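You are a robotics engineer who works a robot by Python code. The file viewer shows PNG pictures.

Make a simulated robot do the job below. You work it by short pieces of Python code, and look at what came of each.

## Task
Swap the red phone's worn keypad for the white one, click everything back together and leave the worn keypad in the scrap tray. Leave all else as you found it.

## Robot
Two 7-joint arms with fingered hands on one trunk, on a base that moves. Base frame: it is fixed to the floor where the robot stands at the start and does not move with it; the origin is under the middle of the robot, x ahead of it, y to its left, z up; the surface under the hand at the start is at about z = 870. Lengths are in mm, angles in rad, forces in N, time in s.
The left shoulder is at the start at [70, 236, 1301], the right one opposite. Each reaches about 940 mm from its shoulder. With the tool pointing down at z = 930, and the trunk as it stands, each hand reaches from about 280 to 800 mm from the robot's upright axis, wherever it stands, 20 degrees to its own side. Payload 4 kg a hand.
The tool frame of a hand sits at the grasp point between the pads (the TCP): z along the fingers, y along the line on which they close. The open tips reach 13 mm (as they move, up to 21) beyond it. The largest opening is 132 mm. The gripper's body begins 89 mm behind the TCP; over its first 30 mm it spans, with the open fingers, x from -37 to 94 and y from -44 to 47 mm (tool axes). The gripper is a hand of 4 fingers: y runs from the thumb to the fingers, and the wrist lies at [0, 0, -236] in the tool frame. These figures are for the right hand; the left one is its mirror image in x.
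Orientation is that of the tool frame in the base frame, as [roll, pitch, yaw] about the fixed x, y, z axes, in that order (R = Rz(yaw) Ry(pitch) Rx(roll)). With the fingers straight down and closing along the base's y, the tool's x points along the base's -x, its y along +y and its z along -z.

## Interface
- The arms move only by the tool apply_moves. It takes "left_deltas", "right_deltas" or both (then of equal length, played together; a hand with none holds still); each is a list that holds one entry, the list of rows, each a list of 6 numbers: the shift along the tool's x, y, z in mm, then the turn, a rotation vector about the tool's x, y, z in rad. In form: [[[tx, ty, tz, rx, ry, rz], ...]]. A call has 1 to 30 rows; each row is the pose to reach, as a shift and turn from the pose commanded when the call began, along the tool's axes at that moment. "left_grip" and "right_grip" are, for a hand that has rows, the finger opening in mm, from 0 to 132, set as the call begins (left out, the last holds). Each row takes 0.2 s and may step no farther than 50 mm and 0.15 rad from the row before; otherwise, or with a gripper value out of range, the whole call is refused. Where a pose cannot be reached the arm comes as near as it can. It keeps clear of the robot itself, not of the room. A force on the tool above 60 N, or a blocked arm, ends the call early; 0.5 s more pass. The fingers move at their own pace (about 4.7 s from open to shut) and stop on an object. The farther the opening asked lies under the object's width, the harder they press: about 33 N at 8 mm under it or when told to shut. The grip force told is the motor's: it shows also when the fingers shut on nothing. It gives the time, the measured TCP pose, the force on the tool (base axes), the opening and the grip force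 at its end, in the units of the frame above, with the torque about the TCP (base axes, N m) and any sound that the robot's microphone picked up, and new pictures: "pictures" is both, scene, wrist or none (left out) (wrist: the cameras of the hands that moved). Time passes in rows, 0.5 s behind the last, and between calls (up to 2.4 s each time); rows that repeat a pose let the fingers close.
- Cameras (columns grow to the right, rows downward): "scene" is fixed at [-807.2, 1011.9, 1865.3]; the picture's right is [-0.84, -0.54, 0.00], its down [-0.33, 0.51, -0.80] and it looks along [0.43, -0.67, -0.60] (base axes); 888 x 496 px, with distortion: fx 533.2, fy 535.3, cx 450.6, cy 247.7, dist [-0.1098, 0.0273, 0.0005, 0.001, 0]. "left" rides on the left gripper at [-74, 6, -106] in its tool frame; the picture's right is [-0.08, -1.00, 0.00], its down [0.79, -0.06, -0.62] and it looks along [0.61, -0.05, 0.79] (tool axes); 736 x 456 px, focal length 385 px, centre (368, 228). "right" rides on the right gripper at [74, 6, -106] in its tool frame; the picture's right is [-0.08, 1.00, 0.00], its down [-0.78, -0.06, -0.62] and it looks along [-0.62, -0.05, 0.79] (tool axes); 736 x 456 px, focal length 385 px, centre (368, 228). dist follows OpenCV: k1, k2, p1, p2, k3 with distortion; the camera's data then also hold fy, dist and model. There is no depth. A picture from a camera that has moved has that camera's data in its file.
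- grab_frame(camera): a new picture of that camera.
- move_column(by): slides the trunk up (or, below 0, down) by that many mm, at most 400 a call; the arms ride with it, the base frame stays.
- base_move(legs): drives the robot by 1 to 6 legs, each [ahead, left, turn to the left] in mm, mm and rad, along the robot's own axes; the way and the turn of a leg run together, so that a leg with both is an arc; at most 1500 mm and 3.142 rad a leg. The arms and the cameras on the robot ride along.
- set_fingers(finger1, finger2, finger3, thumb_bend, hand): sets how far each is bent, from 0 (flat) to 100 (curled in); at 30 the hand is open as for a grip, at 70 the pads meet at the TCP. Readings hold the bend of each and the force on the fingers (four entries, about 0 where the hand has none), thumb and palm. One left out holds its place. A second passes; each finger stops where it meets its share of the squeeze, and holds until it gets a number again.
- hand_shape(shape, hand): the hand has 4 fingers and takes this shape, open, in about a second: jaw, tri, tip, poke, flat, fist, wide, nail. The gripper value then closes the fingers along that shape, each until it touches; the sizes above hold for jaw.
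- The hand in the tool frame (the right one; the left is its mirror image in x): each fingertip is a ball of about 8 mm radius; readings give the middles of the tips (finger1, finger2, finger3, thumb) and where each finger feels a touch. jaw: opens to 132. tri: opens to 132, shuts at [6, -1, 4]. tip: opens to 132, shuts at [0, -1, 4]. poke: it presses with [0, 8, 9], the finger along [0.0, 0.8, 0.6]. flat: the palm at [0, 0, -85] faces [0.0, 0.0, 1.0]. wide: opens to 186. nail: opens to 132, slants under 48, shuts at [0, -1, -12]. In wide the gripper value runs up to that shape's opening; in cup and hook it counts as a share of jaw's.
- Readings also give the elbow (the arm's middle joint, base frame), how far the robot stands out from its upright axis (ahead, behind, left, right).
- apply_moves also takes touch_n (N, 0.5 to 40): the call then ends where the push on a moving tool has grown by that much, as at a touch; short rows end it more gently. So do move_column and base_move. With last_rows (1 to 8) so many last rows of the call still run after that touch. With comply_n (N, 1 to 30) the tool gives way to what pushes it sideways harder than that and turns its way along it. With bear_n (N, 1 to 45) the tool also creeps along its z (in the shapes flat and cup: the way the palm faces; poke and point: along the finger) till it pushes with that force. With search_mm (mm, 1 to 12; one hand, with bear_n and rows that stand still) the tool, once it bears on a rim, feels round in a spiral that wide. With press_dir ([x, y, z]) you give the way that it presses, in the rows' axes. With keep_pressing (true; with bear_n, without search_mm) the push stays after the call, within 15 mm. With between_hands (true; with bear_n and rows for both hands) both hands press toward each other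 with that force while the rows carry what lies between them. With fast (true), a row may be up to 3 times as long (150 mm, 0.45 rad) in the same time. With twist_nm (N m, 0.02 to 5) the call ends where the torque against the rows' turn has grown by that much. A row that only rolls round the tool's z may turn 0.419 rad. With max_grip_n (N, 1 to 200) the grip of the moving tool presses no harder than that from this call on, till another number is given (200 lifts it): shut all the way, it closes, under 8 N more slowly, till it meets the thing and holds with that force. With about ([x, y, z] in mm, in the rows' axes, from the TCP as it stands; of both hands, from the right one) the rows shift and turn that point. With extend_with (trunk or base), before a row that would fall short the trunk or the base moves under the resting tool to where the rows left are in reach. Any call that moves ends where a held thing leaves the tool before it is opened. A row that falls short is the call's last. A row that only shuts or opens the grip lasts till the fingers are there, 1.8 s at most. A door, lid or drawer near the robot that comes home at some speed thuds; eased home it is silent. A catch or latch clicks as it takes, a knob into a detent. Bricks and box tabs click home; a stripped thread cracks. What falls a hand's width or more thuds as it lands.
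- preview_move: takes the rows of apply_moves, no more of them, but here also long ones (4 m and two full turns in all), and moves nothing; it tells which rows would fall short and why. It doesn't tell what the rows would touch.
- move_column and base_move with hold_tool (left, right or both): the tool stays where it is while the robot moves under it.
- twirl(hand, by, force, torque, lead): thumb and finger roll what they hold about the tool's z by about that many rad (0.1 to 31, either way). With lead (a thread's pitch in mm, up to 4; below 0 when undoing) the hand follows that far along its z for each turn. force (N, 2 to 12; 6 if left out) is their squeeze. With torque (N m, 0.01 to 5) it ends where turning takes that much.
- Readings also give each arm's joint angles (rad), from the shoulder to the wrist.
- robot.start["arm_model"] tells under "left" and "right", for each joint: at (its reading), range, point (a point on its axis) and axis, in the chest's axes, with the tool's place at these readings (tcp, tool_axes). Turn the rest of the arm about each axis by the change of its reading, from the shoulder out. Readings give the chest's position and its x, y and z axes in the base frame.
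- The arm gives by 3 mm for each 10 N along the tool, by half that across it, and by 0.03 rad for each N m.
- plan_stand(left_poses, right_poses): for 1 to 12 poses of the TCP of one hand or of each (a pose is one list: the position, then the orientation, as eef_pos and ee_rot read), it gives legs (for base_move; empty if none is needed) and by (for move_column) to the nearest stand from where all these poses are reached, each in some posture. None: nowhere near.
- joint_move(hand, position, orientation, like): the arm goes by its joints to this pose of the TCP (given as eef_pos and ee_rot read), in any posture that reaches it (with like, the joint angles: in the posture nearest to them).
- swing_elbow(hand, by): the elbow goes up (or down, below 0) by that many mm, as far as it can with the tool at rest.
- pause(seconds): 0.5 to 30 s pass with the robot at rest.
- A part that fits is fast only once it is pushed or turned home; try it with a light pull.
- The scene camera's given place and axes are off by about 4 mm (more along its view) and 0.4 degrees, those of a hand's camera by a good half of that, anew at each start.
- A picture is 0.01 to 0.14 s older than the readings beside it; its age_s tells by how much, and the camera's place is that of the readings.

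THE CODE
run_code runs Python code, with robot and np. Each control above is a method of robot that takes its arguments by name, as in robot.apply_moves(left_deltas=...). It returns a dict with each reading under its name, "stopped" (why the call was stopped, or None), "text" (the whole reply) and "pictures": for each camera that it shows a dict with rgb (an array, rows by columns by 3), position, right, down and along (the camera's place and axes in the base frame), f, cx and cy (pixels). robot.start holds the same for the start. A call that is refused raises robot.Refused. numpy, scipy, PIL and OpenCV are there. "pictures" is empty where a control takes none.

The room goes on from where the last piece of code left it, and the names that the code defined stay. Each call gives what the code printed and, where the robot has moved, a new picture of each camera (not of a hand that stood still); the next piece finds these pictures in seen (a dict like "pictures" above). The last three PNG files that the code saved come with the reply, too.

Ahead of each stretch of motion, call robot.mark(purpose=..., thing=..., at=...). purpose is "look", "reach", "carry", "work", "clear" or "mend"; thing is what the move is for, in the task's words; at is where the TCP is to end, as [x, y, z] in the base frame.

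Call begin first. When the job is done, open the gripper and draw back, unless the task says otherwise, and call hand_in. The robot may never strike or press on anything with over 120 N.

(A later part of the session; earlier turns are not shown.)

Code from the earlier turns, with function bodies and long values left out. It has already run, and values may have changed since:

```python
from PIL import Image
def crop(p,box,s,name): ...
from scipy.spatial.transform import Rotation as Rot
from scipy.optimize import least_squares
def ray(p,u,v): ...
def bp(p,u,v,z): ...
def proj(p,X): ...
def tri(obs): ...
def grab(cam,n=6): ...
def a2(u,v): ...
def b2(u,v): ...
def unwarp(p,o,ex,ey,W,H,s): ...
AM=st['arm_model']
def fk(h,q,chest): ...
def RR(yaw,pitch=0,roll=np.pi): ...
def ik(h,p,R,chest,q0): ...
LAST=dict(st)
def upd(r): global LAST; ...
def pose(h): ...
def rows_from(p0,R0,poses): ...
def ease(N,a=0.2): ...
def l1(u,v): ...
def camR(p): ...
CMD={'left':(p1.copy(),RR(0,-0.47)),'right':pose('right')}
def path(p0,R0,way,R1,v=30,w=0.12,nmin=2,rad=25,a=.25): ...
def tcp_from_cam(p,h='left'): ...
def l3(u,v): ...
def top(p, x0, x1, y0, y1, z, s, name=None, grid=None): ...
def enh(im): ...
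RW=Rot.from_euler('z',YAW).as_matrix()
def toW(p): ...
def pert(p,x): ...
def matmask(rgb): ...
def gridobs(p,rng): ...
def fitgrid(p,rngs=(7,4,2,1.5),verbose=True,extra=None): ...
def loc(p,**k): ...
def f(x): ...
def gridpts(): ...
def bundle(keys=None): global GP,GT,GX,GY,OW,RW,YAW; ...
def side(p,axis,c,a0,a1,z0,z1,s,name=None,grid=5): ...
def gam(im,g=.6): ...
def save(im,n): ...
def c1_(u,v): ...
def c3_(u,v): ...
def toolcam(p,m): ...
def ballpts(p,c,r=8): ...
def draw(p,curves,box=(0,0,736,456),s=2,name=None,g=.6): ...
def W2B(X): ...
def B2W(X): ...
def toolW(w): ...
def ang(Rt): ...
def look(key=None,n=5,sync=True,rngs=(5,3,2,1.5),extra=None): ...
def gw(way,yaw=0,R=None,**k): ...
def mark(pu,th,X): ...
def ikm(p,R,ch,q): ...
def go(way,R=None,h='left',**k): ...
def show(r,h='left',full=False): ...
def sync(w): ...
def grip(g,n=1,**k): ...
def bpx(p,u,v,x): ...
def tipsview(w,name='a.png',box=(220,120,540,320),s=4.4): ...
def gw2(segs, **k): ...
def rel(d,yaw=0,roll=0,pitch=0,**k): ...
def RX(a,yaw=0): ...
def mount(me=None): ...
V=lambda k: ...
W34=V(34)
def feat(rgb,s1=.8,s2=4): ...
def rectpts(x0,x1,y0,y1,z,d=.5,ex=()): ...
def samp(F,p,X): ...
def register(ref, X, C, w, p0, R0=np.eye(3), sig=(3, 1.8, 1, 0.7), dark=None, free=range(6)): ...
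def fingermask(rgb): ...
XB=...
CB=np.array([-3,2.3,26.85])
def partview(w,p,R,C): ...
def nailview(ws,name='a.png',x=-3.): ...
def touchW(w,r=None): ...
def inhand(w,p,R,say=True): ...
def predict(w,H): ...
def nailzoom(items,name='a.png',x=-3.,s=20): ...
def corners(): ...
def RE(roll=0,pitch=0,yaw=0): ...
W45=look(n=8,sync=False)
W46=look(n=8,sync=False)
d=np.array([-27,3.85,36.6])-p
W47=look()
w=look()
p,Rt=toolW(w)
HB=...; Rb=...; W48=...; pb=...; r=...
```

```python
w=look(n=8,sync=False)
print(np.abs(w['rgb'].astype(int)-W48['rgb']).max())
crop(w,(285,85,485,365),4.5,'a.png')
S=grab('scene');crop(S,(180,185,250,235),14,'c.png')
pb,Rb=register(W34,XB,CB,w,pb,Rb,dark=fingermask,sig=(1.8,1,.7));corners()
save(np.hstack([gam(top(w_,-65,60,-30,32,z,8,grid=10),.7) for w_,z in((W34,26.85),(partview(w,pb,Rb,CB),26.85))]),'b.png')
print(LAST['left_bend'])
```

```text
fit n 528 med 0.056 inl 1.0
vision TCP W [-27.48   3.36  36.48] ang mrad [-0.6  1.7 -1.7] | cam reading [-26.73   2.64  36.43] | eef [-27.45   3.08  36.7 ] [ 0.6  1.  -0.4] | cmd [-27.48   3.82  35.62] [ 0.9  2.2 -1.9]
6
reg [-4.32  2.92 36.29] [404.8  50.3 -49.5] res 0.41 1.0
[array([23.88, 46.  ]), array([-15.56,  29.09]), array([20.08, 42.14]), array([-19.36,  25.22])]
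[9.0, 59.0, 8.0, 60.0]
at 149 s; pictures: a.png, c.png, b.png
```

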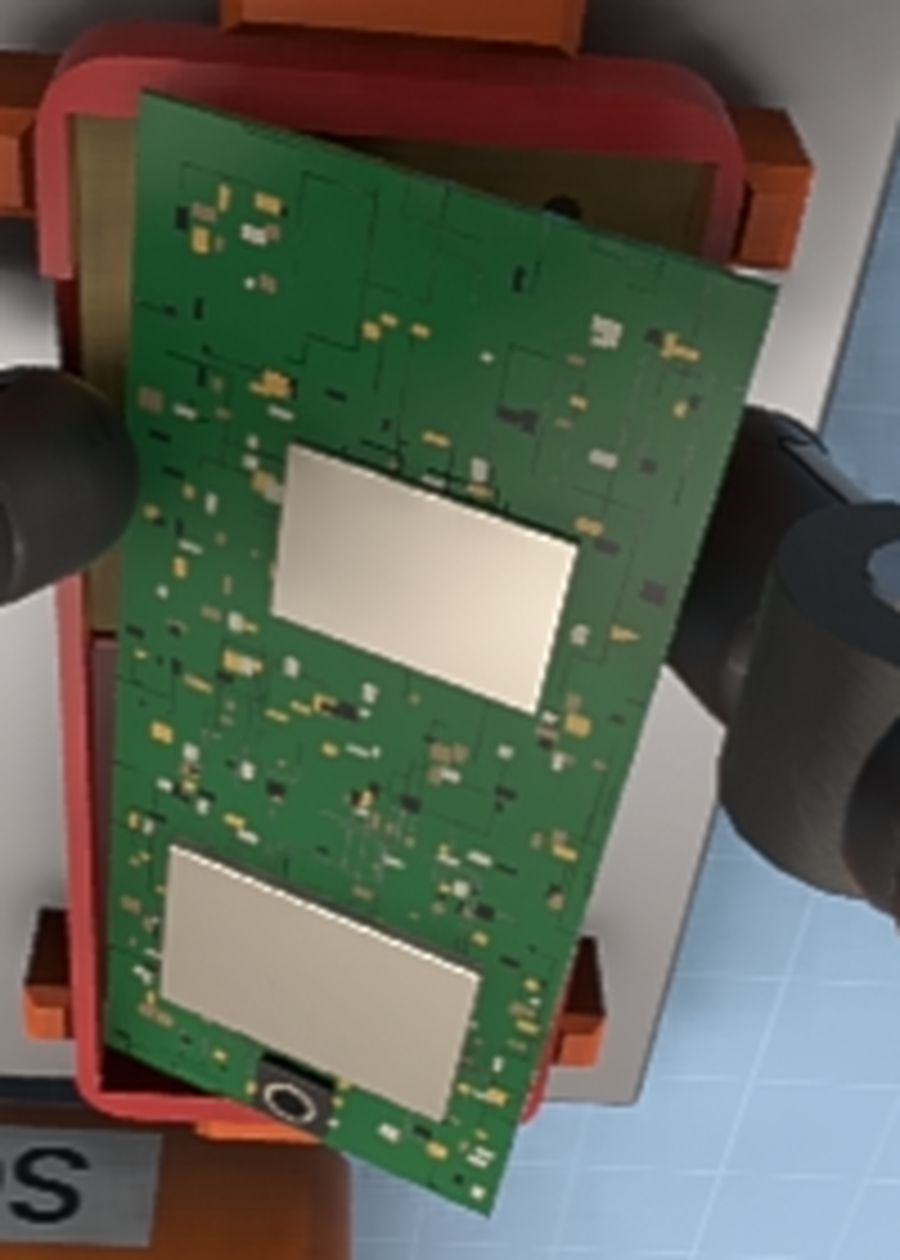

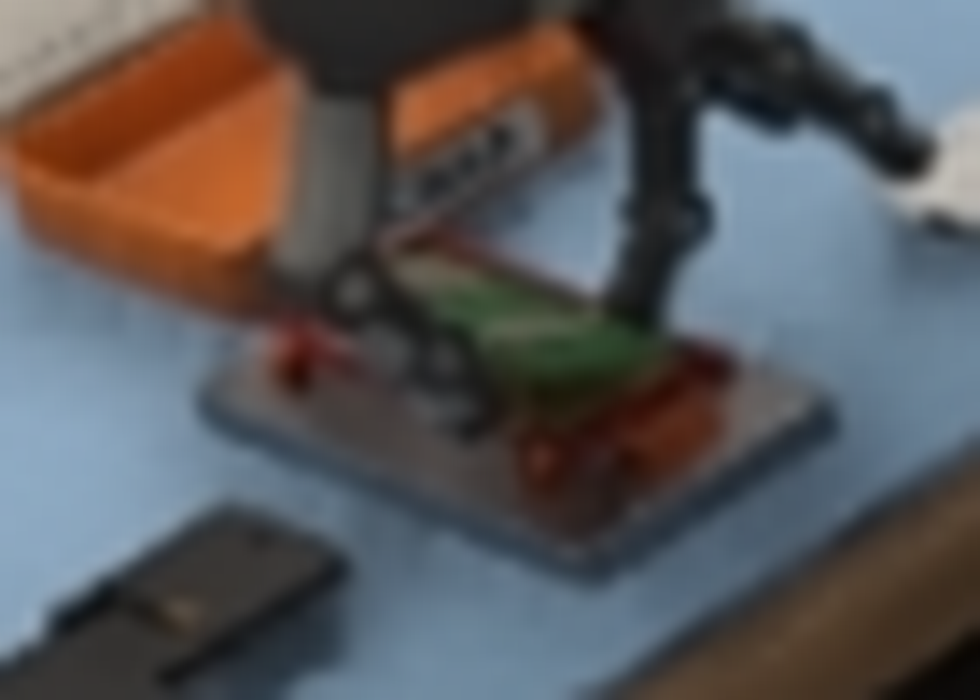

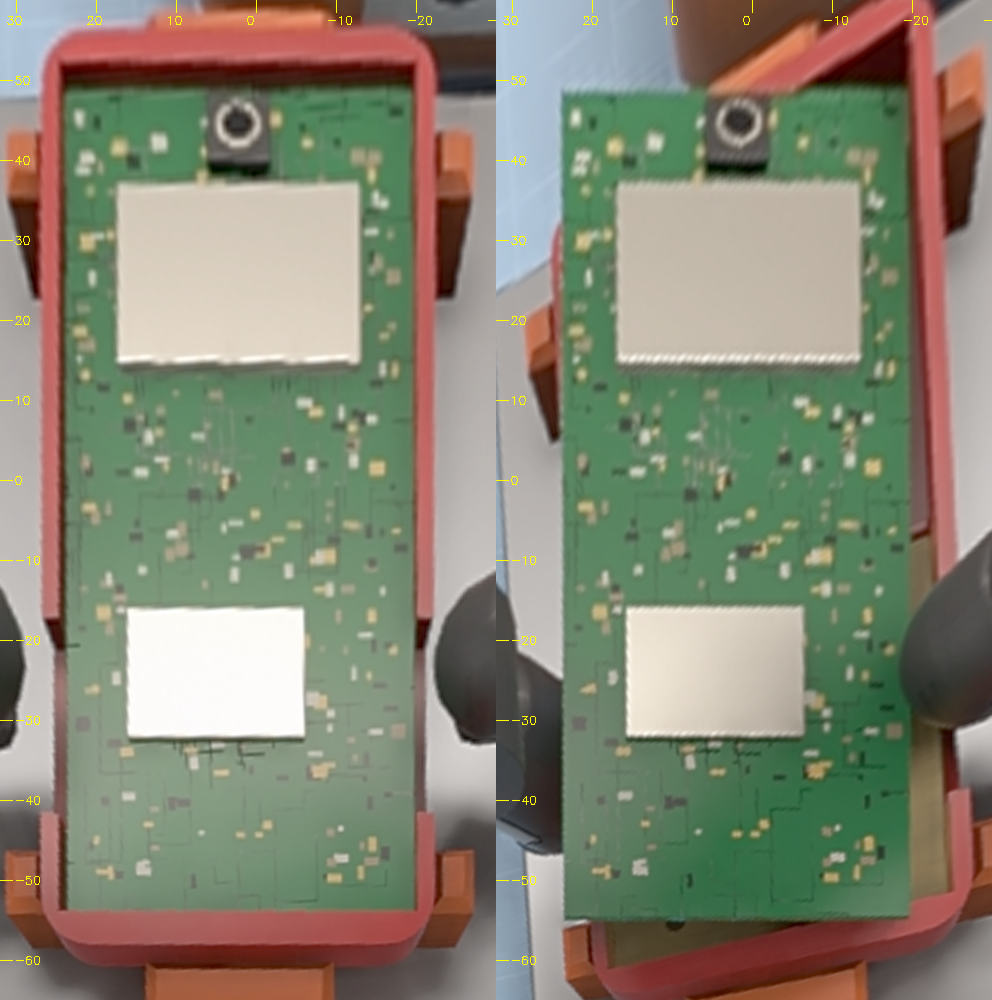

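```python
tc=toolcam(W48,mount())
print('thumb pins',bpx(tc,492,214,-11),bpx(tc,599,291,-12),'finger',bpx(tc,229,192,-10),bpx(tc,143,271,-11))
print('thumb pins 54',bpx(tc,520,216,-11),bpx(tc,623,301,-12))
def ikm(p,R,ch,q,h='left'):
    rg=np.array(AM[h]['range'])
    def f(q):
        P_,Q,_=fk(h,q,ch);m=np.minimum(q-rg[:,0],rg[:,1]-q)
        return np.r_[P_-p,300*Rot.from_matrix(Q@R.T).as_rotvec(),3*np.exp(-m/.12)]
    s=least_squares(f,np.clip(q,rg[:,0]+.02,rg[:,1]-.02),bounds=(rg[:,0],rg[:,1]),max_nfev=150)
    return s.x,np.linalg.norm(s.fun[:6]),np.minimum(s.x-rg[:,0],rg[:,1]-s.x).min()
ch=np.array(LAST['chest position']);print(ch,LAST['left_joint angles'],LAST['right_joint angles'])
for rl in(-.35,-.5,-.8): print('left',rl,ikm(W2B([5,-5,62]),RW@RE(rl),ch,np.array(LAST['left_joint angles'])))
for dy in(0,80):
  for X,yw in(([-31,2,20],0),([-31,2,60],0),([-31,2,20],np.pi),([-29,-130,8],np.pi/2),([-29,-130,50],np.pi/2),([-29,-130,8],-np.pi/2),([135,-50,40],0),([135,-50,40],np.pi/4)):
    q=np.array(LAST['right_joint angles']);q[6]=1.7-((yw+np.pi)%(2*np.pi))
    q,er,mg=ikm(W2B(X),RW@RR(yw),ch+[0,dy,0],q,'right');print('right',dy,X,round(yw,2),q,round(er,1),round(mg,2))
```

```text
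thumb pins [-11.   -33.91 -16.86] [-12.   -50.64 -45.55] finger [-10.    40.41 -13.09] [-11.    48.92 -46.27]
thumb pins 54 [-11.   -41.95 -16.94] [-12.   -54.79 -48.17]
[ 168.2    0.1 1302. ] [1.703, 0.661, -1.991, 1.97, -1.218, -0.033, 1.326] [2.143, 0.579, -1.848, 1.929, -1.452, 0.457, 1.309]
left -0.35 (array([ 1.72,  0.87, -2.  ,  1.9 , -0.93,  0.16,  1.08]), np.float64(3.569763092349557e-05), np.float64(0.5324044012150656))
left -0.5 (array([ 1.62,  0.98, -1.92,  1.89, -0.86,  0.23,  0.97]), np.float64(1.4213569042942493e-05), np.float64(0.6053687135280414))
left -0.8 (array([ 1.37,  1.11, -1.74,  1.81, -0.7 ,  0.43,  0.8 ]), np.float64(3.004113618608558e-06), np.float64(0.703356217301806))
right 0 [-31, 2, 20] 0 [ 1.52 -0.36 -1.85  1.07 -1.32  0.09 -1.74] 0.2 0.04
right 0 [-31, 2, 60] 0 [ 1.64 -0.36 -1.87  1.14 -1.3   0.2  -1.68] 0.2 0.05
right 0 [-31, 2, 20] 3.14 [ 1.52 -0.36 -1.85  1.06 -1.32  0.09  1.4 ] 0.2 0.04
right 0 [-29, -130, 8] 1.57 [ 1.95 -0.23 -2.45  1.63 -0.59  0.33 -2.91] 0.1 0.09
right 0 [-29, -130, 50] 1.57 [ 2.06 -0.21 -2.42  1.69 -0.59  0.39 -2.88] 0.0 0.12
right 0 [-29, -130, 8] -1.57 [ 1.7  -0.03 -2.08  1.56 -1.05  0.14 -0.02] 0.0 0.37
right 0 [135, -50, 40] 0 [ 1.67 -0.4  -2.34  0.71 -0.96  0.63 -1.88] 27.7 0.0
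right 0 [135, -50, 40] 0.79 [ 1.67 -0.4  -2.34  0.71 -0.96  0.63 -2.67] 27.8 0.0
right 80 [-31, 2, 20] 0 [ 1.67 -0.15 -2.01  1.44 -1.14  0.15 -1.58] 0.0 0.25
right 80 [-31, 2, 60] 0 [ 1.78 -0.14 -2.    1.5  -1.13  0.24 -1.54] 0.0 0.26
right 80 [-31, 2, 20] 3.14 [ 1.67 -0.15 -2.    1.44 -1.14  0.15  1.56] 0.0 0.25
right 80 [-29, -130, 8] 1.57 [ 2.   -0.07 -2.53  1.8  -0.54  0.24 -2.99] 0.3 0.02
right 80 [-29, -130, 50] 1.57 [ 2.11 -0.05 -2.5   1.85 -0.54  0.3  -2.96] 0.2 0.04
right 80 [-29, -130, 8] -1.57 [ 1.73  0.18 -2.13  1.74 -1.03  0.07 -0.08] 0.0 0.44
right 80 [135, -50, 40] 0 [ 1.64 -0.3  -2.27  0.69 -1.11  0.58 -2.08] 0.1 0.1
right 80 [135, -50, 40] 0.79 [ 1.67 -0.3  -2.34  0.75 -1.03  0.63 -2.78] 0.1 0.1
at 149 s; pictures: none, as the robot has not moved
```

```python
for dx,dy,th in((0,0,.3),(-40,0,.35),(0,-60,.4),(-20,-40,.45)):
  Rz=Rot.from_euler('z',th).as_matrix();c=ch+[dx,dy,0];out=[]
  for X,yw in(([-31,2,20],0),([-29,-130,8],np.pi/2),([-29,-130,50],np.pi/2),([135,-50,40],0)):
    q=np.array(LAST['right_joint angles']);q[6]=1.7-((yw+np.pi)%(2*np.pi))
    q,er,mg=ikm(Rz.T@(W2B(X)-c),Rz.T@RW@RR(yw),np.zeros(3),q,'right');print(dx,dy,th,X,q,round(er,1),round(mg,2))
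def segd(P_,A,B):
    t=np.clip((P_-A)@(B-A)/((B-A)@(B-A)),0,1);return np.linalg.norm(P_-A-t[:,None]*(B-A),axis=1)
def sim(y,z,roll,op,hinge):
    R=RE(roll);f=lambda a,b:(np.array([0,y,z])+R@[0,a,b])[1:]
    T0,T1=f(-op/2-9.4,3.7),f(-op/2-9.4-9,-16.5);F0,F1=f(op/2+8,5),f(op/2+8+16,-13)
    for th in np.radians(np.arange(0,120,.5)):
        u=np.array([np.cos(th),np.sin(th)]);Pp=hinge+np.linspace(0,43,44)[:,None]*u
        if segd(Pp,T0,T1).min()>9 and (T0-hinge)@[u[1],-u[0]]>0: break
    return np.degrees(th).round(),T0.round(1),T1.round(1),F0.round(1),(segd(Pp,F0,F1).min()-8).round(1)
for y,z,rl,op in((3.3,36.5,0,33),(1,41,-.08,33),(-3,47,-.18,33),(-8,53,-.28,33),(-9,57,-.36,24),(-9,60,-.42,15),(-7,60,-.42,8),(-4,59,-.42,2)):
    print((y,z,rl,op),sim(y,z,rl,op,np.array([-18,27.])))
```

```text
0 0 0.3 [-31, 2, 20] [ 1.73 -0.01 -2.1   1.52 -1.05  0.19 -1.35] 0.0 0.39
0 0 0.3 [-29, -130, 8] [ 1.91  0.21 -2.4   1.89 -0.77  0.11 -2.88] 0.0 0.13
0 0 0.3 [-29, -130, 50] [ 2.01  0.23 -2.37  1.94 -0.79  0.18 -2.85] 0.0 0.15
0 0 0.3 [135, -50, 40] [ 1.69  0.01 -2.19  0.99 -1.1   0.43 -1.84] 0.0 0.36
-40 0 0.35 [-31, 2, 20] [ 1.73  0.05 -2.13  1.45 -1.04  0.22 -1.43] 0.0 0.42
-40 0 0.35 [-29, -130, 8] [ 1.93  0.26 -2.46  1.82 -0.73  0.17 -2.94] 0.1 0.06
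-40 0 0.35 [-29, -130, 50] [ 2.03  0.28 -2.44  1.87 -0.76  0.23 -2.92] 0.1 0.08
-40 0 0.35 [135, -50, 40] [ 1.65  0.01 -2.22  0.79 -1.13  0.5  -1.97] 0.0 0.33
0 -60 0.4 [-31, 2, 20] [ 1.71 -0.05 -2.1   1.4  -1.07  0.23 -1.32] 0.0 0.35
0 -60 0.4 [-29, -130, 8] [ 1.87  0.21 -2.33  1.83 -0.83  0.12 -2.81] 0.0 0.19
0 -60 0.4 [-29, -130, 50] [ 1.96  0.23 -2.31  1.88 -0.86  0.19 -2.79] 0.0 0.21
0 -60 0.4 [135, -50, 40] [ 1.67 -0.01 -2.2   0.89 -1.12  0.47 -1.81] 0.0 0.35
-20 -40 0.45 [-31, 2, 20] [ 1.73  0.08 -2.13  1.48 -1.04  0.21 -1.32] 0.0 0.43
-20 -40 0.45 [-29, -130, 8] [ 1.88  0.33 -2.38  1.87 -0.83  0.1  -2.86] 0.0 0.14
-20 -40 0.45 [-29, -130, 50] [ 1.98  0.36 -2.35  1.92 -0.87  0.17 -2.84] 0.0 0.16
-20 -40 0.45 [135, -50, 40] [ 1.68  0.12 -2.2   0.96 -1.11  0.43 -1.82] 0.0 0.36
(3.3, 36.5, 0, 33) (np.float64(18.0), array([29.2, 32.8]), array([38.2, 53. ]), array([-21.2,  31.5]), np.float64(-2.5))
(1, 41, -0.08, 33) (np.float64(24.0), array([26.5, 35.2]), array([37.1, 54.7]), array([-23.8,  38. ]), np.float64(4.4))
(-3, 47, -0.18, 33) (np.float64(32.0), array([21.8, 38.7]), array([34.3, 57. ]), array([-28. ,  46.5]), np.float64(13.8))
(-8, 53, -0.28, 33) (np.float64(40.0), array([15.9, 42.3]), array([30.1, 59.2]), array([-32.9,  55. ]), np.float64(23.0))
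(-9, 57, -0.36, 24) (np.float64(50.0), array([ 9.7, 46. ]), array([25.3, 61.7]), array([-29.5,  59.4]), np.float64(21.6))
(-9, 60, -0.42, 15) (np.float64(61.0), array([ 4.9, 49.7]), array([21.4, 64.5]), array([-25.2,  61.8]), np.float64(15.1))
(-7, 60, -0.42, 8) (np.float64(64.0), array([ 3.7, 51.2]), array([20.2, 65.9]), array([-20. ,  60.3]), np.float64(8.2))
(-4, 59, -0.42, 2) (np.float64(64.0), array([ 4. , 51.4]), array([20.4, 66.2]), array([-14.3,  58.1]), np.float64(2.3))
at 149 s; pictures: none, as the robot has not moved
```

```python
def traj(keys,n,h='left',**kw):
    # keys: rows of x,y,z,roll,pitch,yaw in W; n rows in all
    p0,R0=CMD[h];k0=np.r_[B2W(p0),Rot.from_matrix(RW.T@R0@RR(0).T).as_euler('xyz')]
    K=np.vstack([k0,np.array(keys,float)]);t=np.linspace(0,1,len(K))
    from scipy.interpolate import PchipInterpolator
    Q=PchipInterpolator(t,K)(ease(n,.2));ps=[(W2B(q[:3]),RW@RE(*q[3:])) for q in Q];ps+=[ps[-1]]*kw.pop('hold',0)
    if 'grip' in kw: kw[h+'_grip']=kw.pop('grip')
    r=upd(robot.apply_moves(**{h+'_deltas':[rows_from(p0,R0,ps)]},**kw));show(r,h)
    CMD[h]=pose(h) if r['stopped'] else ps[-1];return r
mark('mend',"red phone's board",[-26,-8,53])
r=traj([[-27.5,1.5,41,-.08,0,0],[-27.5,-3,47,-.18,0,0],[-26,-8,53,-.28,0,0]],9)
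W49=look(n=8)
pb,Rb=register(W34,XB,CB,W49,np.array([-4.3,-1.5,40.5]),Rot.from_euler('xyz',[.70,.055,-.03]).as_matrix(),dark=fingermask,sig=(6,4,3,1.8,1,.7));corners()
```

```text
clock=150.1; stopped=stopped in row 6 (left hand): the held thing left the tool; the commanded pose is now the measured one; wrist_force=[-0.8, -0.1, 0.3]; torque=[0.0, 0.02, 0.01]; grip_width=30.8; grasp_force=0.1; finger forces=[0.0, 0.1, 0.0, 0.0, 0.1, 0.0]; fingertips=[[-23.0, 99.6, -9.5], [-0.4, 23.5, 5.0], [23.3, 100.4, -11.2], [0.6, -25.2, 3.7]] eefW [-26.61  -2.66  47.6 ]
   EXTRA {'stopped in row 6 (left hand)': 'the held thing left the tool; the commanded pose is now the measured one'}
fit n 578 med 0.035 inl 1.0
vision TCP W [-27.18  -2.55  46.27] ang mrad [-168.3   -7.8    4.1] | cam reading [-26.4   -3.4   46.59] | eef [-26.61  -2.66  47.6 ] [-168.6   -9.     3.6] | cmd [-26.61  -2.66  47.6 ] [-168.6   -9.     3.6]
reg [-5.28 -0.87 38.6 ] [551.8  45.1   3.5] res 0.58 1.0
[array([17.36, 50.98]), array([-19.27,  28.47]), array([17.63, 47.51]), array([-19.  ,  24.99])]
at 150 s; pictures: scene, left
```

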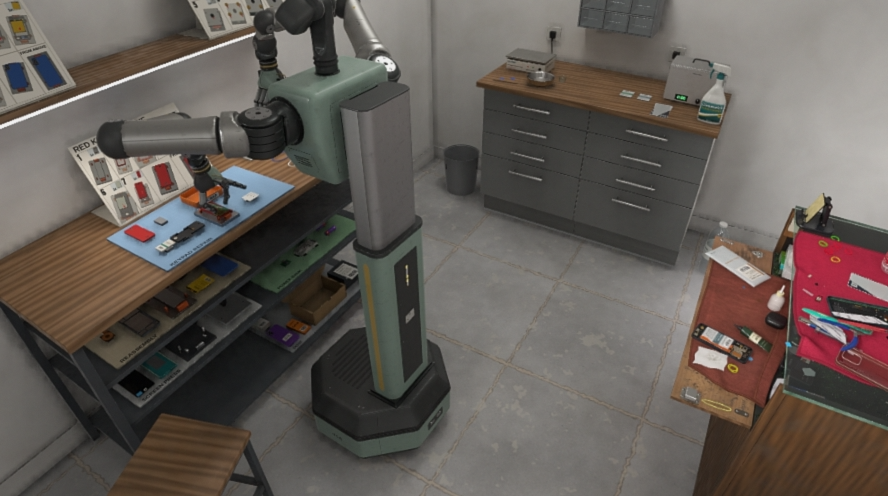

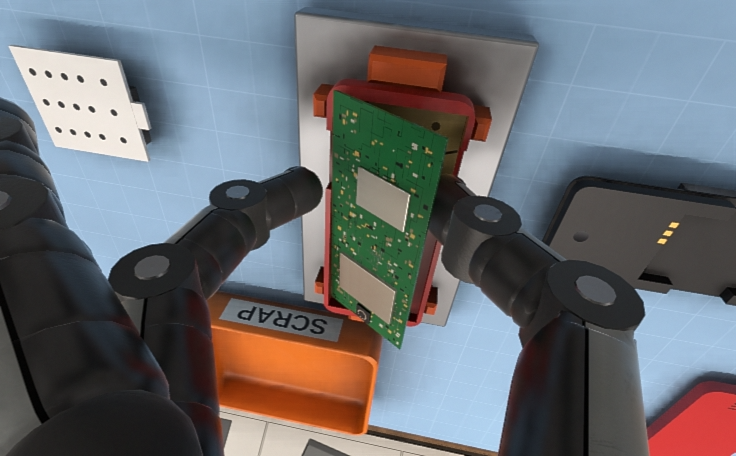

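```python
mark('mend',"red phone's board",[3,-8,59.5])
r=traj([[-26,-3.5,52.5,-.28,0,0],[-13,-6,56.5,-.36,0,0],[3,-7.5,59.5,-.42,0,0]],11,grip=16)
W50=look(n=8)
pb,Rb=register(W34,XB,CB,W50,np.array([-4.5,-8.5,45]),Rot.from_euler('xyz',[1.04,.045,0]).as_matrix(),dark=fingermask,sig=(6,4,3,1.8,1,.7));corners()
def outline(p,R,C,x0,x1,y0,y1,z): return (np.array([[x0,y0,z],[x1,y0,z],[x1,y1,z],[x0,y1,z],[x0,y0,z]])-C)@R.T+p
draw(W50,[(W50,outline(pb,Rb,CB,-55,49,-19.2,23.8,26.85),(255,255,0))],(260,0,520,330),3.5,'a.png',g=.5)
S=grab('scene');crop(S,(180,180,250,230),14,'c.png')
```

```text
clock=152.6; stopped=None; wrist_force=[-0.2, -0.9, 0.0]; torque=[0.02, 0.03, 0.01]; grip_width=15.5; grasp_force=0.0; finger forces=[0.0, 0.0, 0.0, 0.0, 0.1, 0.1]; fingertips=[[-23.4, 102.6, -11.5], [-0.4, 16.6, 5.0], [23.2, 103.1, -11.6], [0.3, -17.5, 3.8]] eefW [ 4.7  -7.32 60.1 ]
fit n 817 med 0.034 inl 1.0
vision TCP W [ 3.76 -7.37 60.13] ang mrad [-419.7   -1.5   -1.9] | cam reading [ 3.5  -8.2  60.25] | eef [ 4.7  -7.32 60.1 ] [-417.6    0.    -1.4] | cmd [ 3.  -7.5 59.5] [-420.    0.    0.]
reg [-15.09  -7.89  53.02] [1142.6   86.2 -136.1] res 1.39 0.78
[array([ 4.1 , 74.66]), array([-13.13,  35.69]), array([-6.3 , 68.03]), array([-23.53,  29.06])]
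at 153 s; pictures: scene, left, a.png, c.png
```

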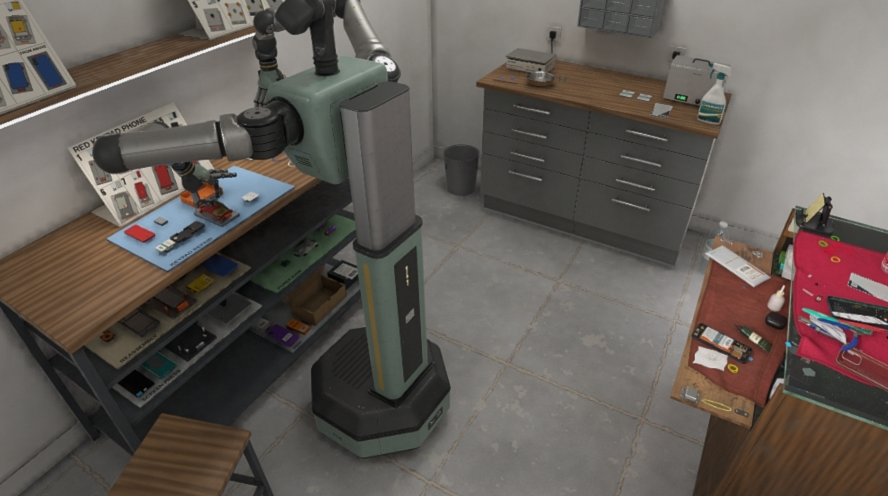

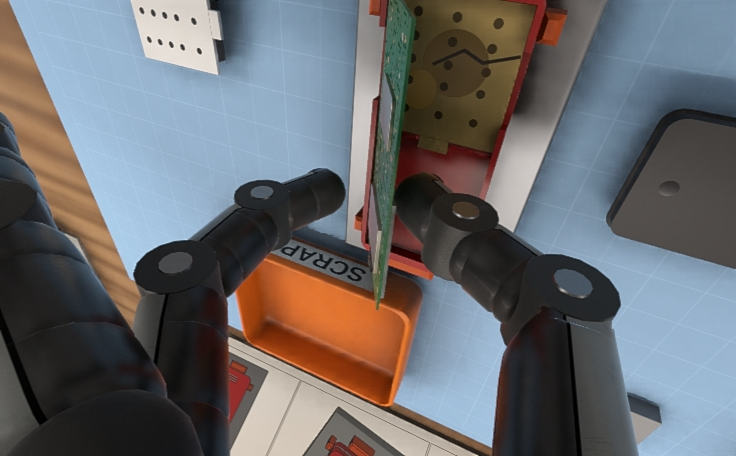

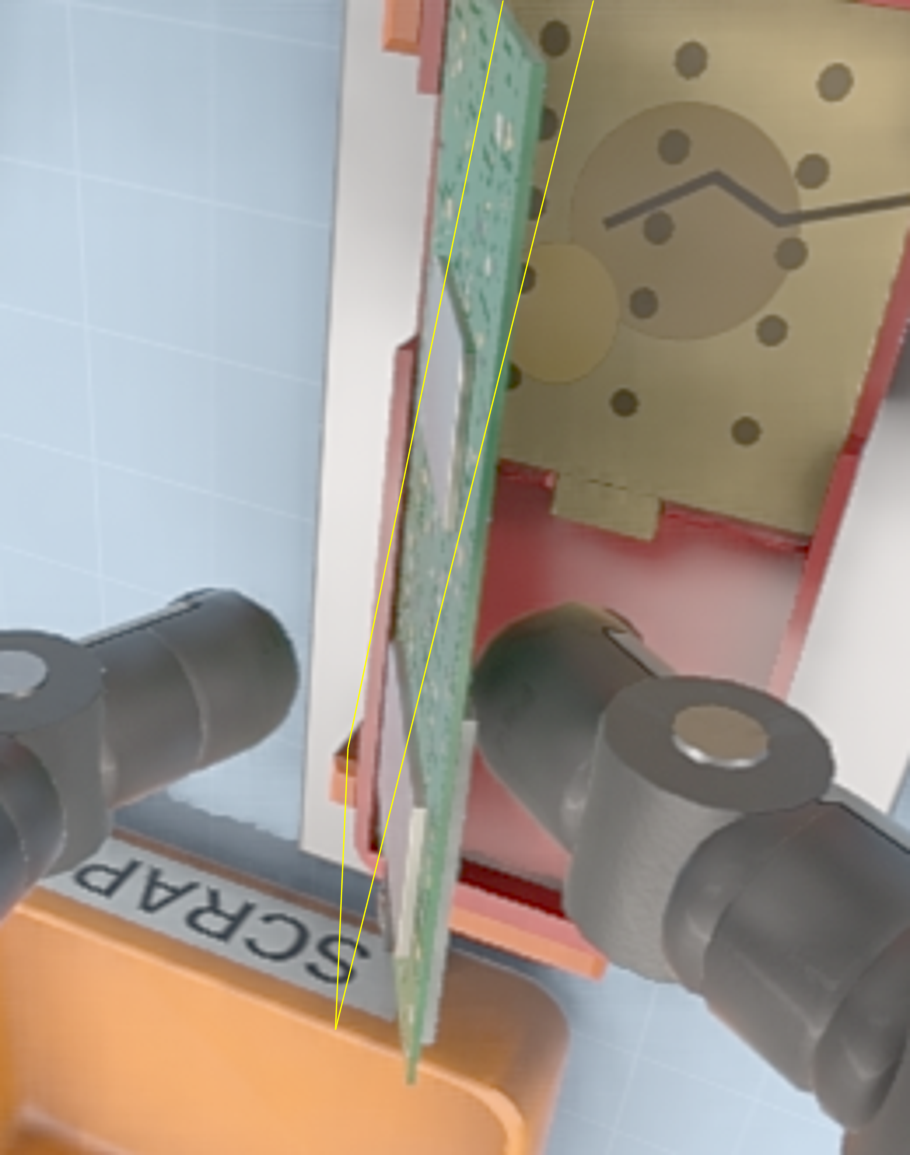

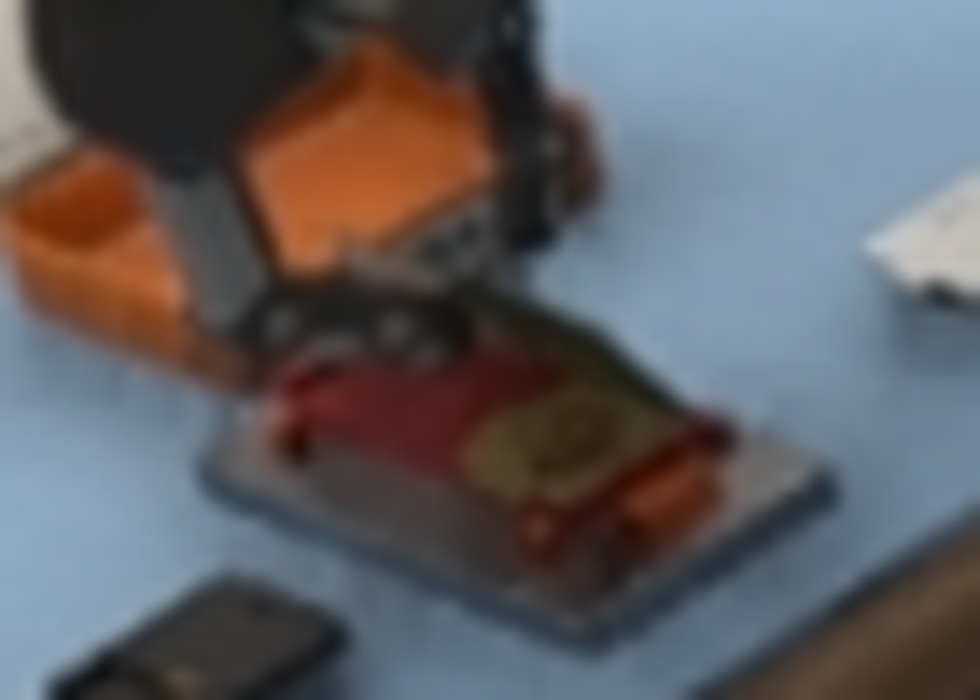

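```python
crop(gam(W50['rgb'],.5),(350,0,450,160),8,'a.png');crop(gam(W50['rgb'],.5),(340,160,440,320),8,'b.png')
save(np.hstack([np.array(Image.open('a.png')),np.array(Image.open('b.png'))]),'a.png')
def pnp(w,X,q,C,p0,R0):
    X=np.array(X,float);q=np.array(q,float)
    s=least_squares(lambda x:(proj(w,(X-C)@(Rot.from_rotvec(x[3:]).as_matrix()@R0).T+p0+x[:3])-q).ravel(),np.zeros(6),loss='soft_l1',f_scale=.5,x_scale=[1,1,1,.02,.02,.02])
    R=Rot.from_rotvec(s.x[3:]).as_matrix()@R0;print('pnp',p0+s.x[:3],(Rot.from_matrix(R).as_euler('xyz')*1e3).round(1),s.fun.round(1));return p0+s.x[:3],R
q=(np.array([(532,62),(408,1082),(464,350),(448,528),(436,257),(414,808),(397,955),(394,643)])+.5)/3.5-.5+[260,0]
BP=[[-55,23.8,26.85],[49,23.8,26.85],[-33,16,28.2],[-16.9,16,28.2],[-33,-5.8,28.2],[13.3,17.3,28.2],[35.5,17.3,28.2],[13.3,-12.6,28.2]]
pb,Rb=pnp(W50,BP,q,CB,np.array([-4.5,-8.5,45]),Rot.from_euler('xyz',[1.04,.045,0]).as_matrix());corners();HB=inhand(W50,pb,Rb)
pv=partview(W50,pb,Rb,CB)
def bpy(p,u,v,y):
    o,d=ray(p,u,v);return o+d*(y-o[1])/d[1]
for u,v in((476,722),(433,1043)): print([bpy(pv,260+u/3.5-.5,v/3.5-.5,y) for y in(18.5,20.3)])
p,Rt=toolW(W50);print('thumb in board',Rb.T@(p+Rt@[0,-17.5,3.7]-pb)+CB)
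import os;os.remove('b.png')
```

```text
pnp [-1.13 -9.9  43.49] [1083.8   24.3    1.4] [ 0.3  0.1 -0.4 -0.  -0.3 -0.4 -1.3  0.5  0.1  0.2  0.5 -0.9  0.6  0.9  0.  -0.4]
[array([ 0.13, 63.09]), array([-20. ,  25.1]), array([ 0.24, 61.22]), array([-19.89,  23.23])]
   in hand [-4.91 -4.46 16.23] [1503.6   22.2   13.5]
[array([ 1.91, 18.5 , 23.56]), array([ 0.59, 20.3 , 23.93])]
[array([48.47, 18.5 , 23.4 ]), array([46.33, 20.3 , 23.77])]
thumb in board [ 1.81 15.78 14.75]
at 153 s; pictures: a.png
```

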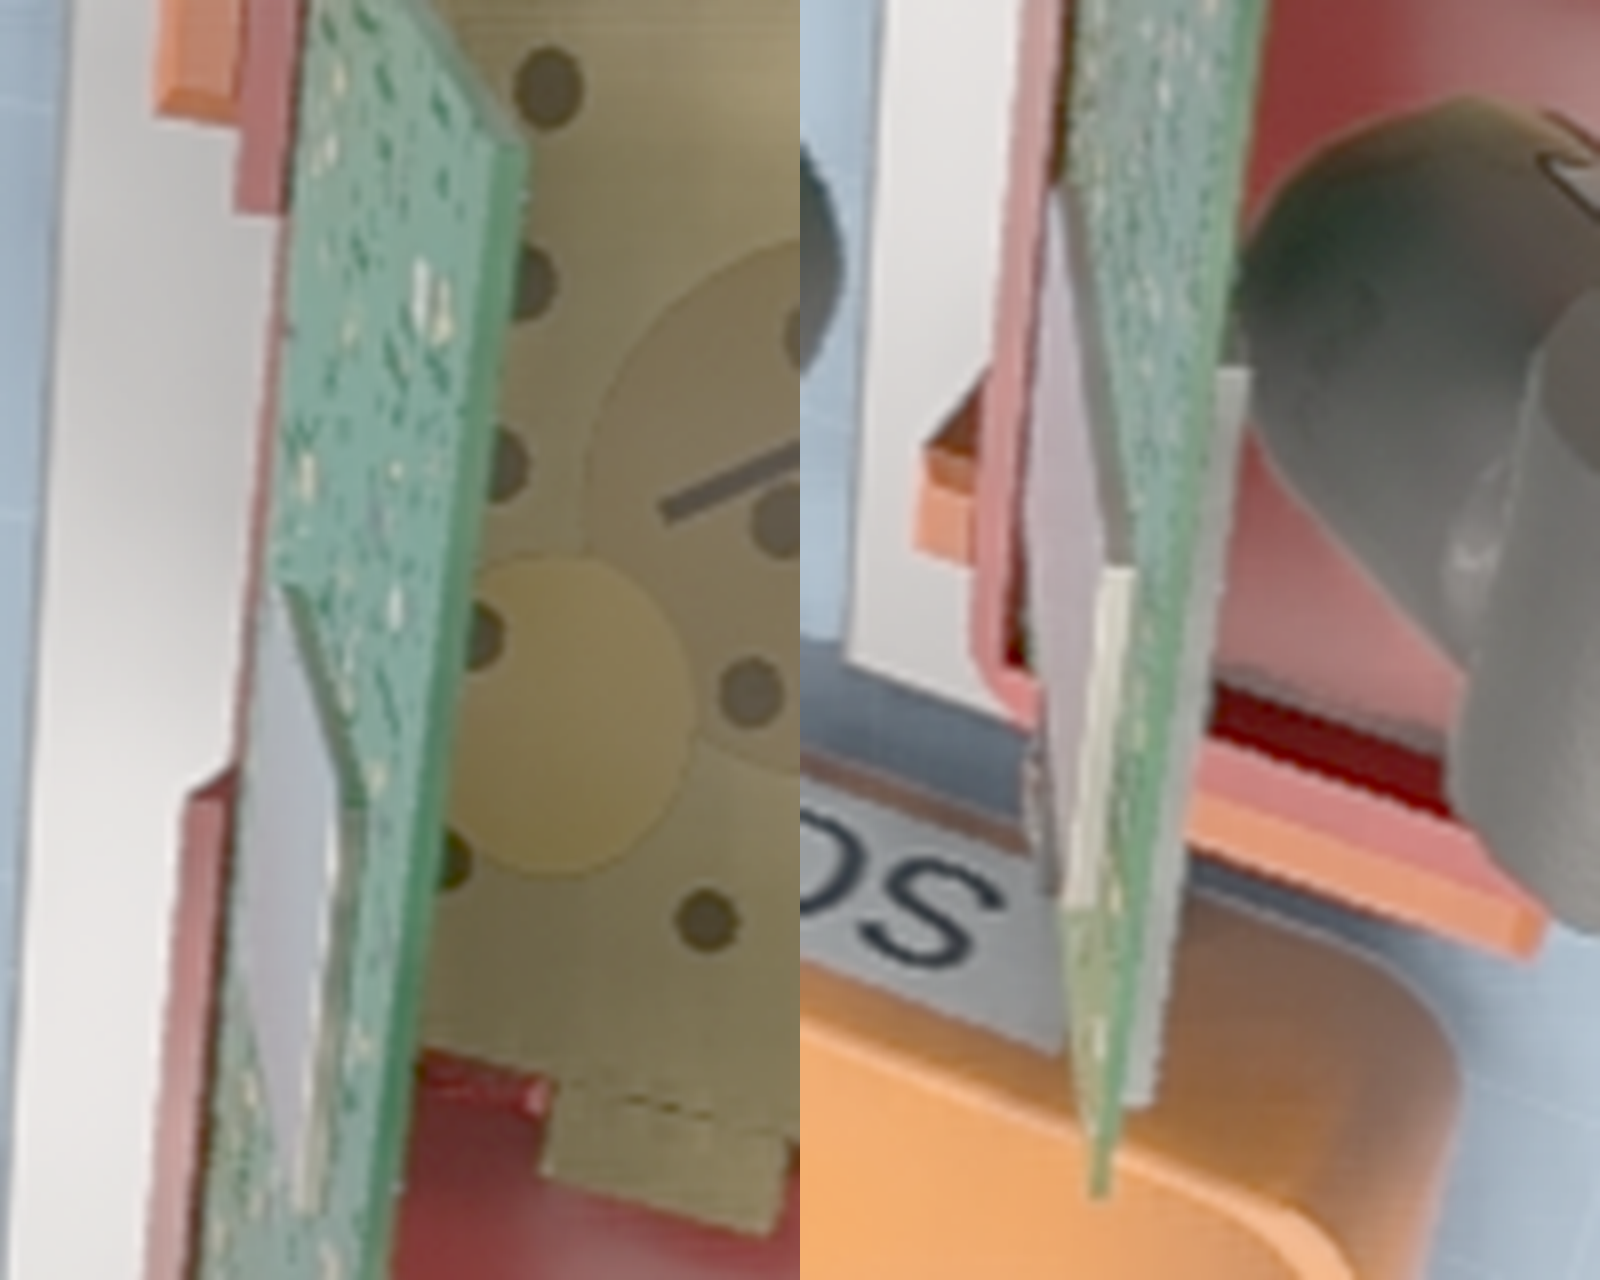

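```python
p,Rt=toolW(W50)
mark('reach',"red phone's board",p+Rt@[16.5,0,3])
r=rel(Rt@[16.5,-.3,3],v=5,max_grip_n=18)
print(r['left_bend'])
b=r['left_bend']
r=upd(robot.set_fingers(finger1=b[1]-1,finger3=b[1]-1,hand='left'));show(r);print(r['left_bend'])
W51=look(n=8)
```

```text
clock=153.9; stopped=None; wrist_force=[-0.8, 0.4, 0.6]; torque=[-0.01, -0.02, -0.01]; grip_width=15.5; grasp_force=0.1; finger forces=[0.0, 0.1, 0.0, 0.0, 0.1, 0.0]; fingertips=[[-23.4, 102.6, -11.5], [-0.4, 16.6, 5.0], [23.2, 103.1, -11.6], [0.3, -17.5, 3.8]] eefW [18.02 -7.24 56.8 ]
   cmd [676.09 170.9  934.89]
[1.0, 65.0, 1.0, 65.0]
clock=155.2; stopped=None; wrist_force=[0.2, -0.4, 0.6]; mean force=[0.13, -0.07, -0.07]; torque=[0.04, 0.0, -0.02]; grip_width=75.8; grasp_force=0.1; finger forces=[0.1, 0.0, 0.0, 0.1, 0.1, 0.0]; fingertips=[[-22.7, 69.4, 7.7], [-0.4, 16.6, 5.0], [22.0, 67.9, 8.0], [0.3, -17.5, 3.8]] eefW [17.84 -6.93 56.7 ]
[32.0, 65.0, 33.0, 65.0]
fit n 576 med 0.031 inl 1.0
vision TCP W [18.59 -8.15 56.5 ] ang mrad [-419.4   -1.7   -1.6] | cam reading [17.93 -8.61 57.11] | eef [17.84 -6.93 56.7 ] [-417.6    0.    -1.4] | cmd [20.27 -8.35 57.29] [-419.7   -1.5   -1.9]
at 155 s; pictures: scene, left
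```

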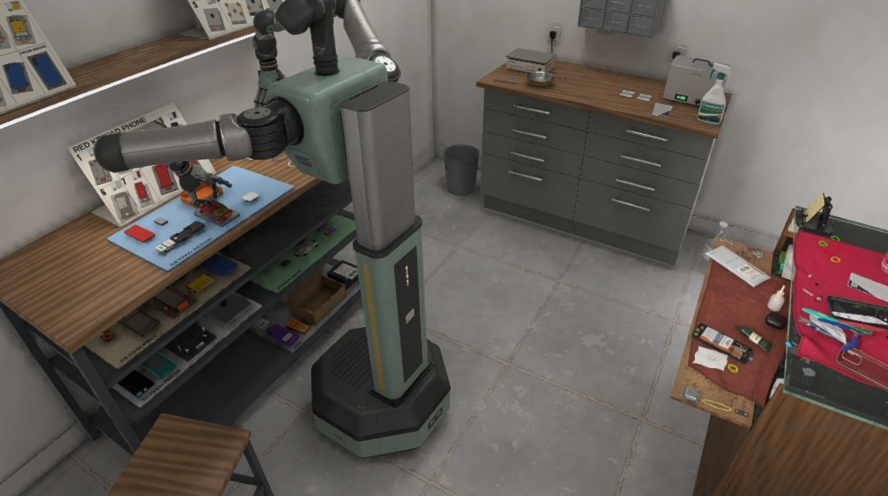

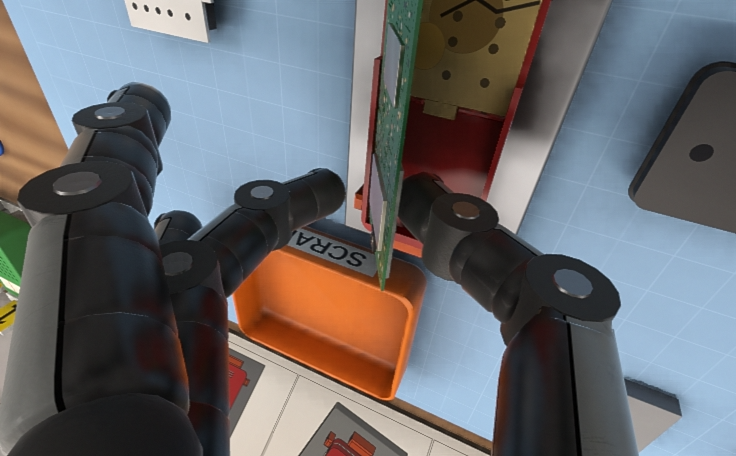

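```python
p,Rt=toolW(W51)
r=rel(Rt@[1,-4.2,.3],nmin=4)
r=upd(robot.set_fingers(finger1=78,finger2=78,finger3=78,thumb_bend=78,hand='left'));show(r);print(r['left_bend'])
W52=look(n=8,sync=False);touchW(W52,r)
crop(gam(W52['rgb'],.5),(260,0,520,330),3.5,'a.png')
```

```text
clock=156.5; stopped=None; wrist_force=[0.4, 0.1, 1.1]; torque=[0.02, 0.01, -0.02]; grip_width=43.1; grasp_force=0.0; finger forces=[0.0, 0.0, 0.0, 0.0, 0.2, 0.1]; fingertips=[[-23.2, 34.4, 11.8], [-0.4, 16.6, 5.0], [23.4, 27.3, 10.0], [0.3, -17.5, 3.8]] eefW [19.45 -4.4  55.  ]
   cmd [675.25 174.77 932.11]
clock=157.5; stopped=None; wrist_force=[0.6, -0.4, 0.2]; mean force=[-0.13, -0.21, 0.02]; torque=[-0.04, 0.01, -0.03]; grip_width=14.4; grasp_force=16.0; finger forces=[4.3, 7.0, 5.3, 0.0, 16.7, 0.0]; fingertips=[[-22.5, 13.5, 7.3], [0.7, 13.2, 4.7], [23.1, 8.8, 5.4], [0.2, -3.1, -0.9]]; touch=[[-24.1, 6.0, 4.4], [-0.8, 7.4, 1.6], [22.3, 4.4, 1.8], [1.2, 3.1, 1.9]] eefW [19.55 -4.4  55.  ]
[66.0, 67.0, 70.0, 72.0]
fit n 582 med 0.033 inl 1.0
vision TCP W [19.97 -4.84 54.56] ang mrad [-419.4   -1.8   -1.6] | cam reading [20.94 -4.06 54.52] | eef [19.55 -4.4  55.  ] [-417.6    0.    -1.4] | cmd [19.6  -4.44 54.52] [-419.4   -1.7   -1.6]
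touch W [array([ -4.13, -12.07,  52.94]), array([ 19.16, -12.25,  56.11]), array([42.27, -9.63, 54.75]), array([21.17, -8.45, 54.09])]
at 158 s; pictures: scene, left, a.png
```

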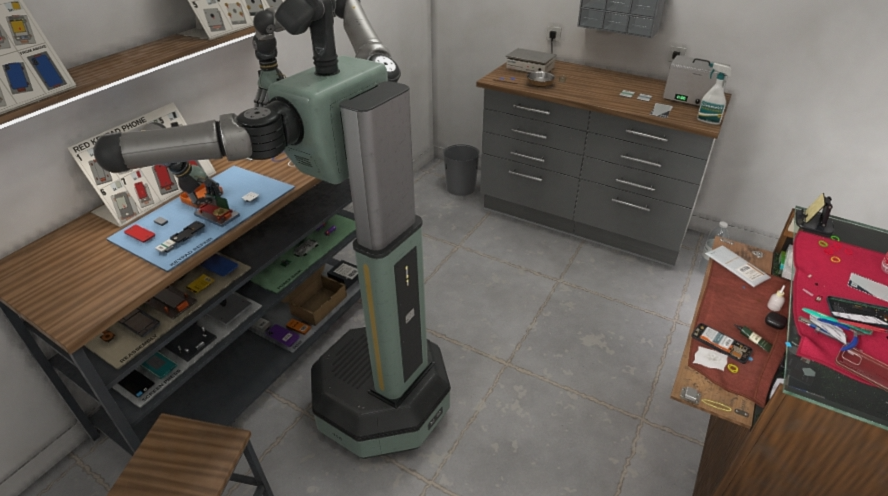

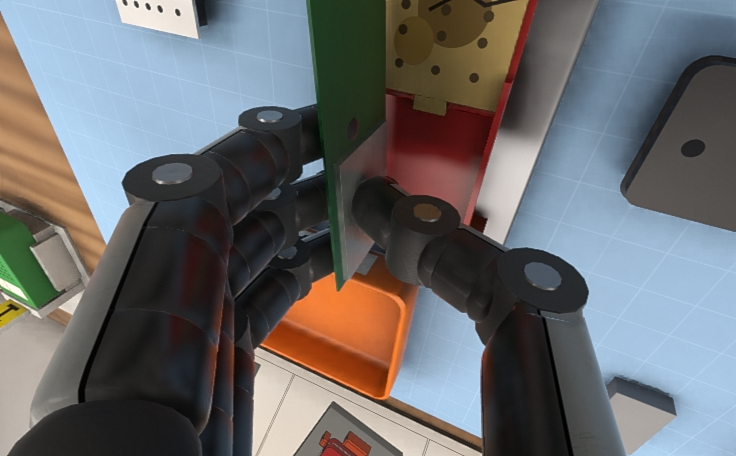

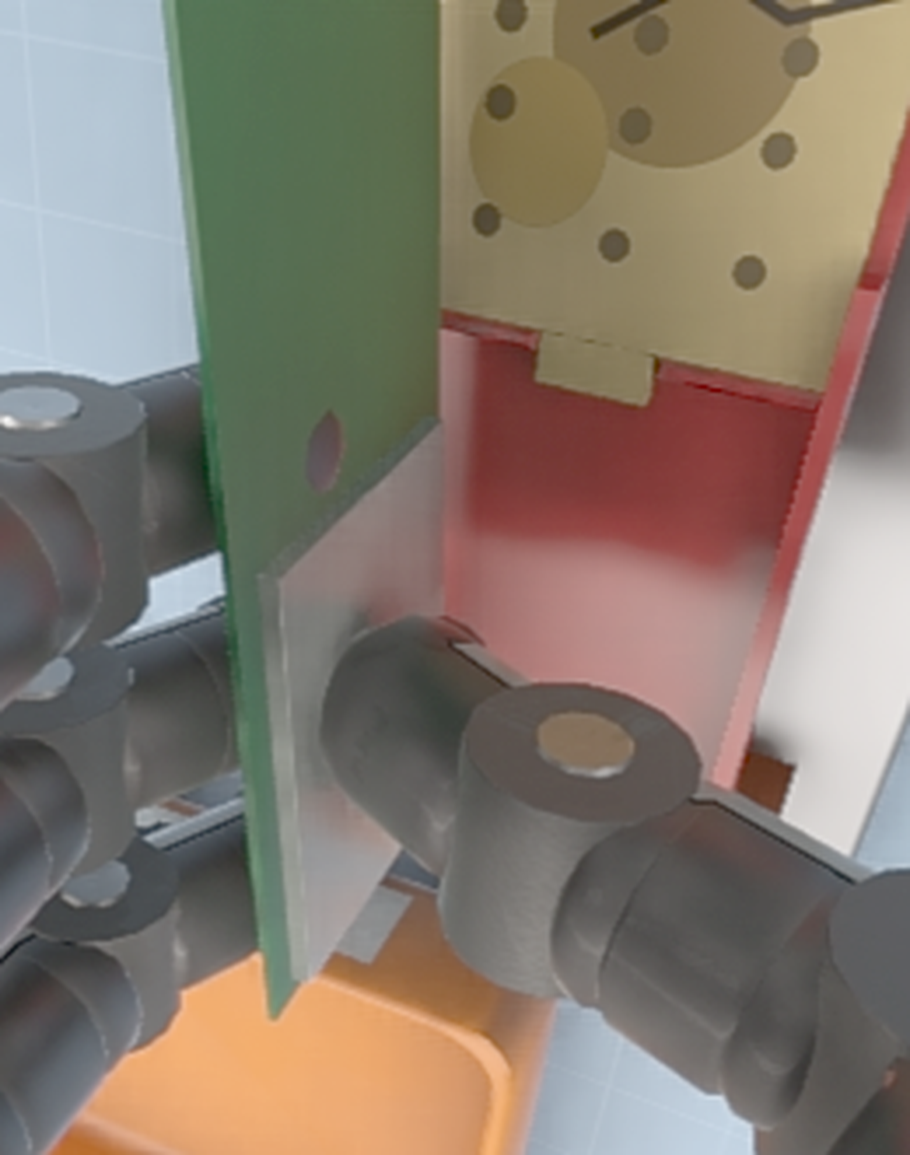

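```python
sync(W52)
mark('carry',"red phone's board",[25,50,100])
r=rel([0,0,12],v=3,touch_n=8)
if not r['stopped']:
    r=rel([[0,0,22],[5,55,34]],v=18)
W53=look(n=8)
print(np.abs(W53['rgb'][100:280,330:380].astype(int)-W52['rgb'][100:280,330:380]).mean())
save(np.hstack([draw(w_,[],(280,0,440,310),4) for w_ in(W52,W53)]),'a.png')
```

```text
clock=159.2; stopped=None; wrist_force=[-0.3, 0.0, 0.0]; torque=[0.01, -0.01, 0.04]; grip_width=14.0; grasp_force=17.4; finger forces=[4.8, 6.9, 5.6, 0.0, 17.2, 0.1]; fingertips=[[-23.3, 12.6, 7.1], [0.7, 13.2, 4.7], [23.1, 8.8, 5.4], [0.2, -3.1, -0.9]]; touch=[[-24.2, 6.9, 5.5], [-1.1, 8.0, 2.1], [23.1, 4.6, 1.7], [0.8, 2.8, 1.6]] eefW [20.53 -5.05 67.6 ]
   cmd [675.64 174.39 944.16]
clock=161.0; stopped=None; wrist_force=[-0.9, 0.0, -0.4]; torque=[-0.01, -0.01, 0.02]; grip_width=14.0; grasp_force=17.1; finger forces=[4.8, 6.8, 5.7, 0.0, 17.3, 0.0]; fingertips=[[-23.3, 12.6, 7.1], [0.7, 13.2, 4.7], [23.1, 8.8, 5.4], [0.2, -3.1, -0.9]]; touch=[[-23.9, 6.5, 5.0], [-0.8, 8.1, 1.7], [23.4, 3.6, 1.2], [0.6, 3.2, 2.0]] eefW [ 24.13  53.15 102.4 ]
   cmd [678.08 229.56 978.16]
fit n 832 med 0.036 inl 1.0
vision TCP W [ 23.94  51.8  101.93] ang mrad [-420.3   -2.    -1.6] | cam reading [ 24.82  51.36 101.14] | eef [ 24.13  53.15 102.4 ] [-420.6    0.     0.6] | cmd [ 24.97  50.16 100.56] [-419.4   -1.8   -1.6]
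22.308
at 161 s; pictures: scene, left, a.png
```

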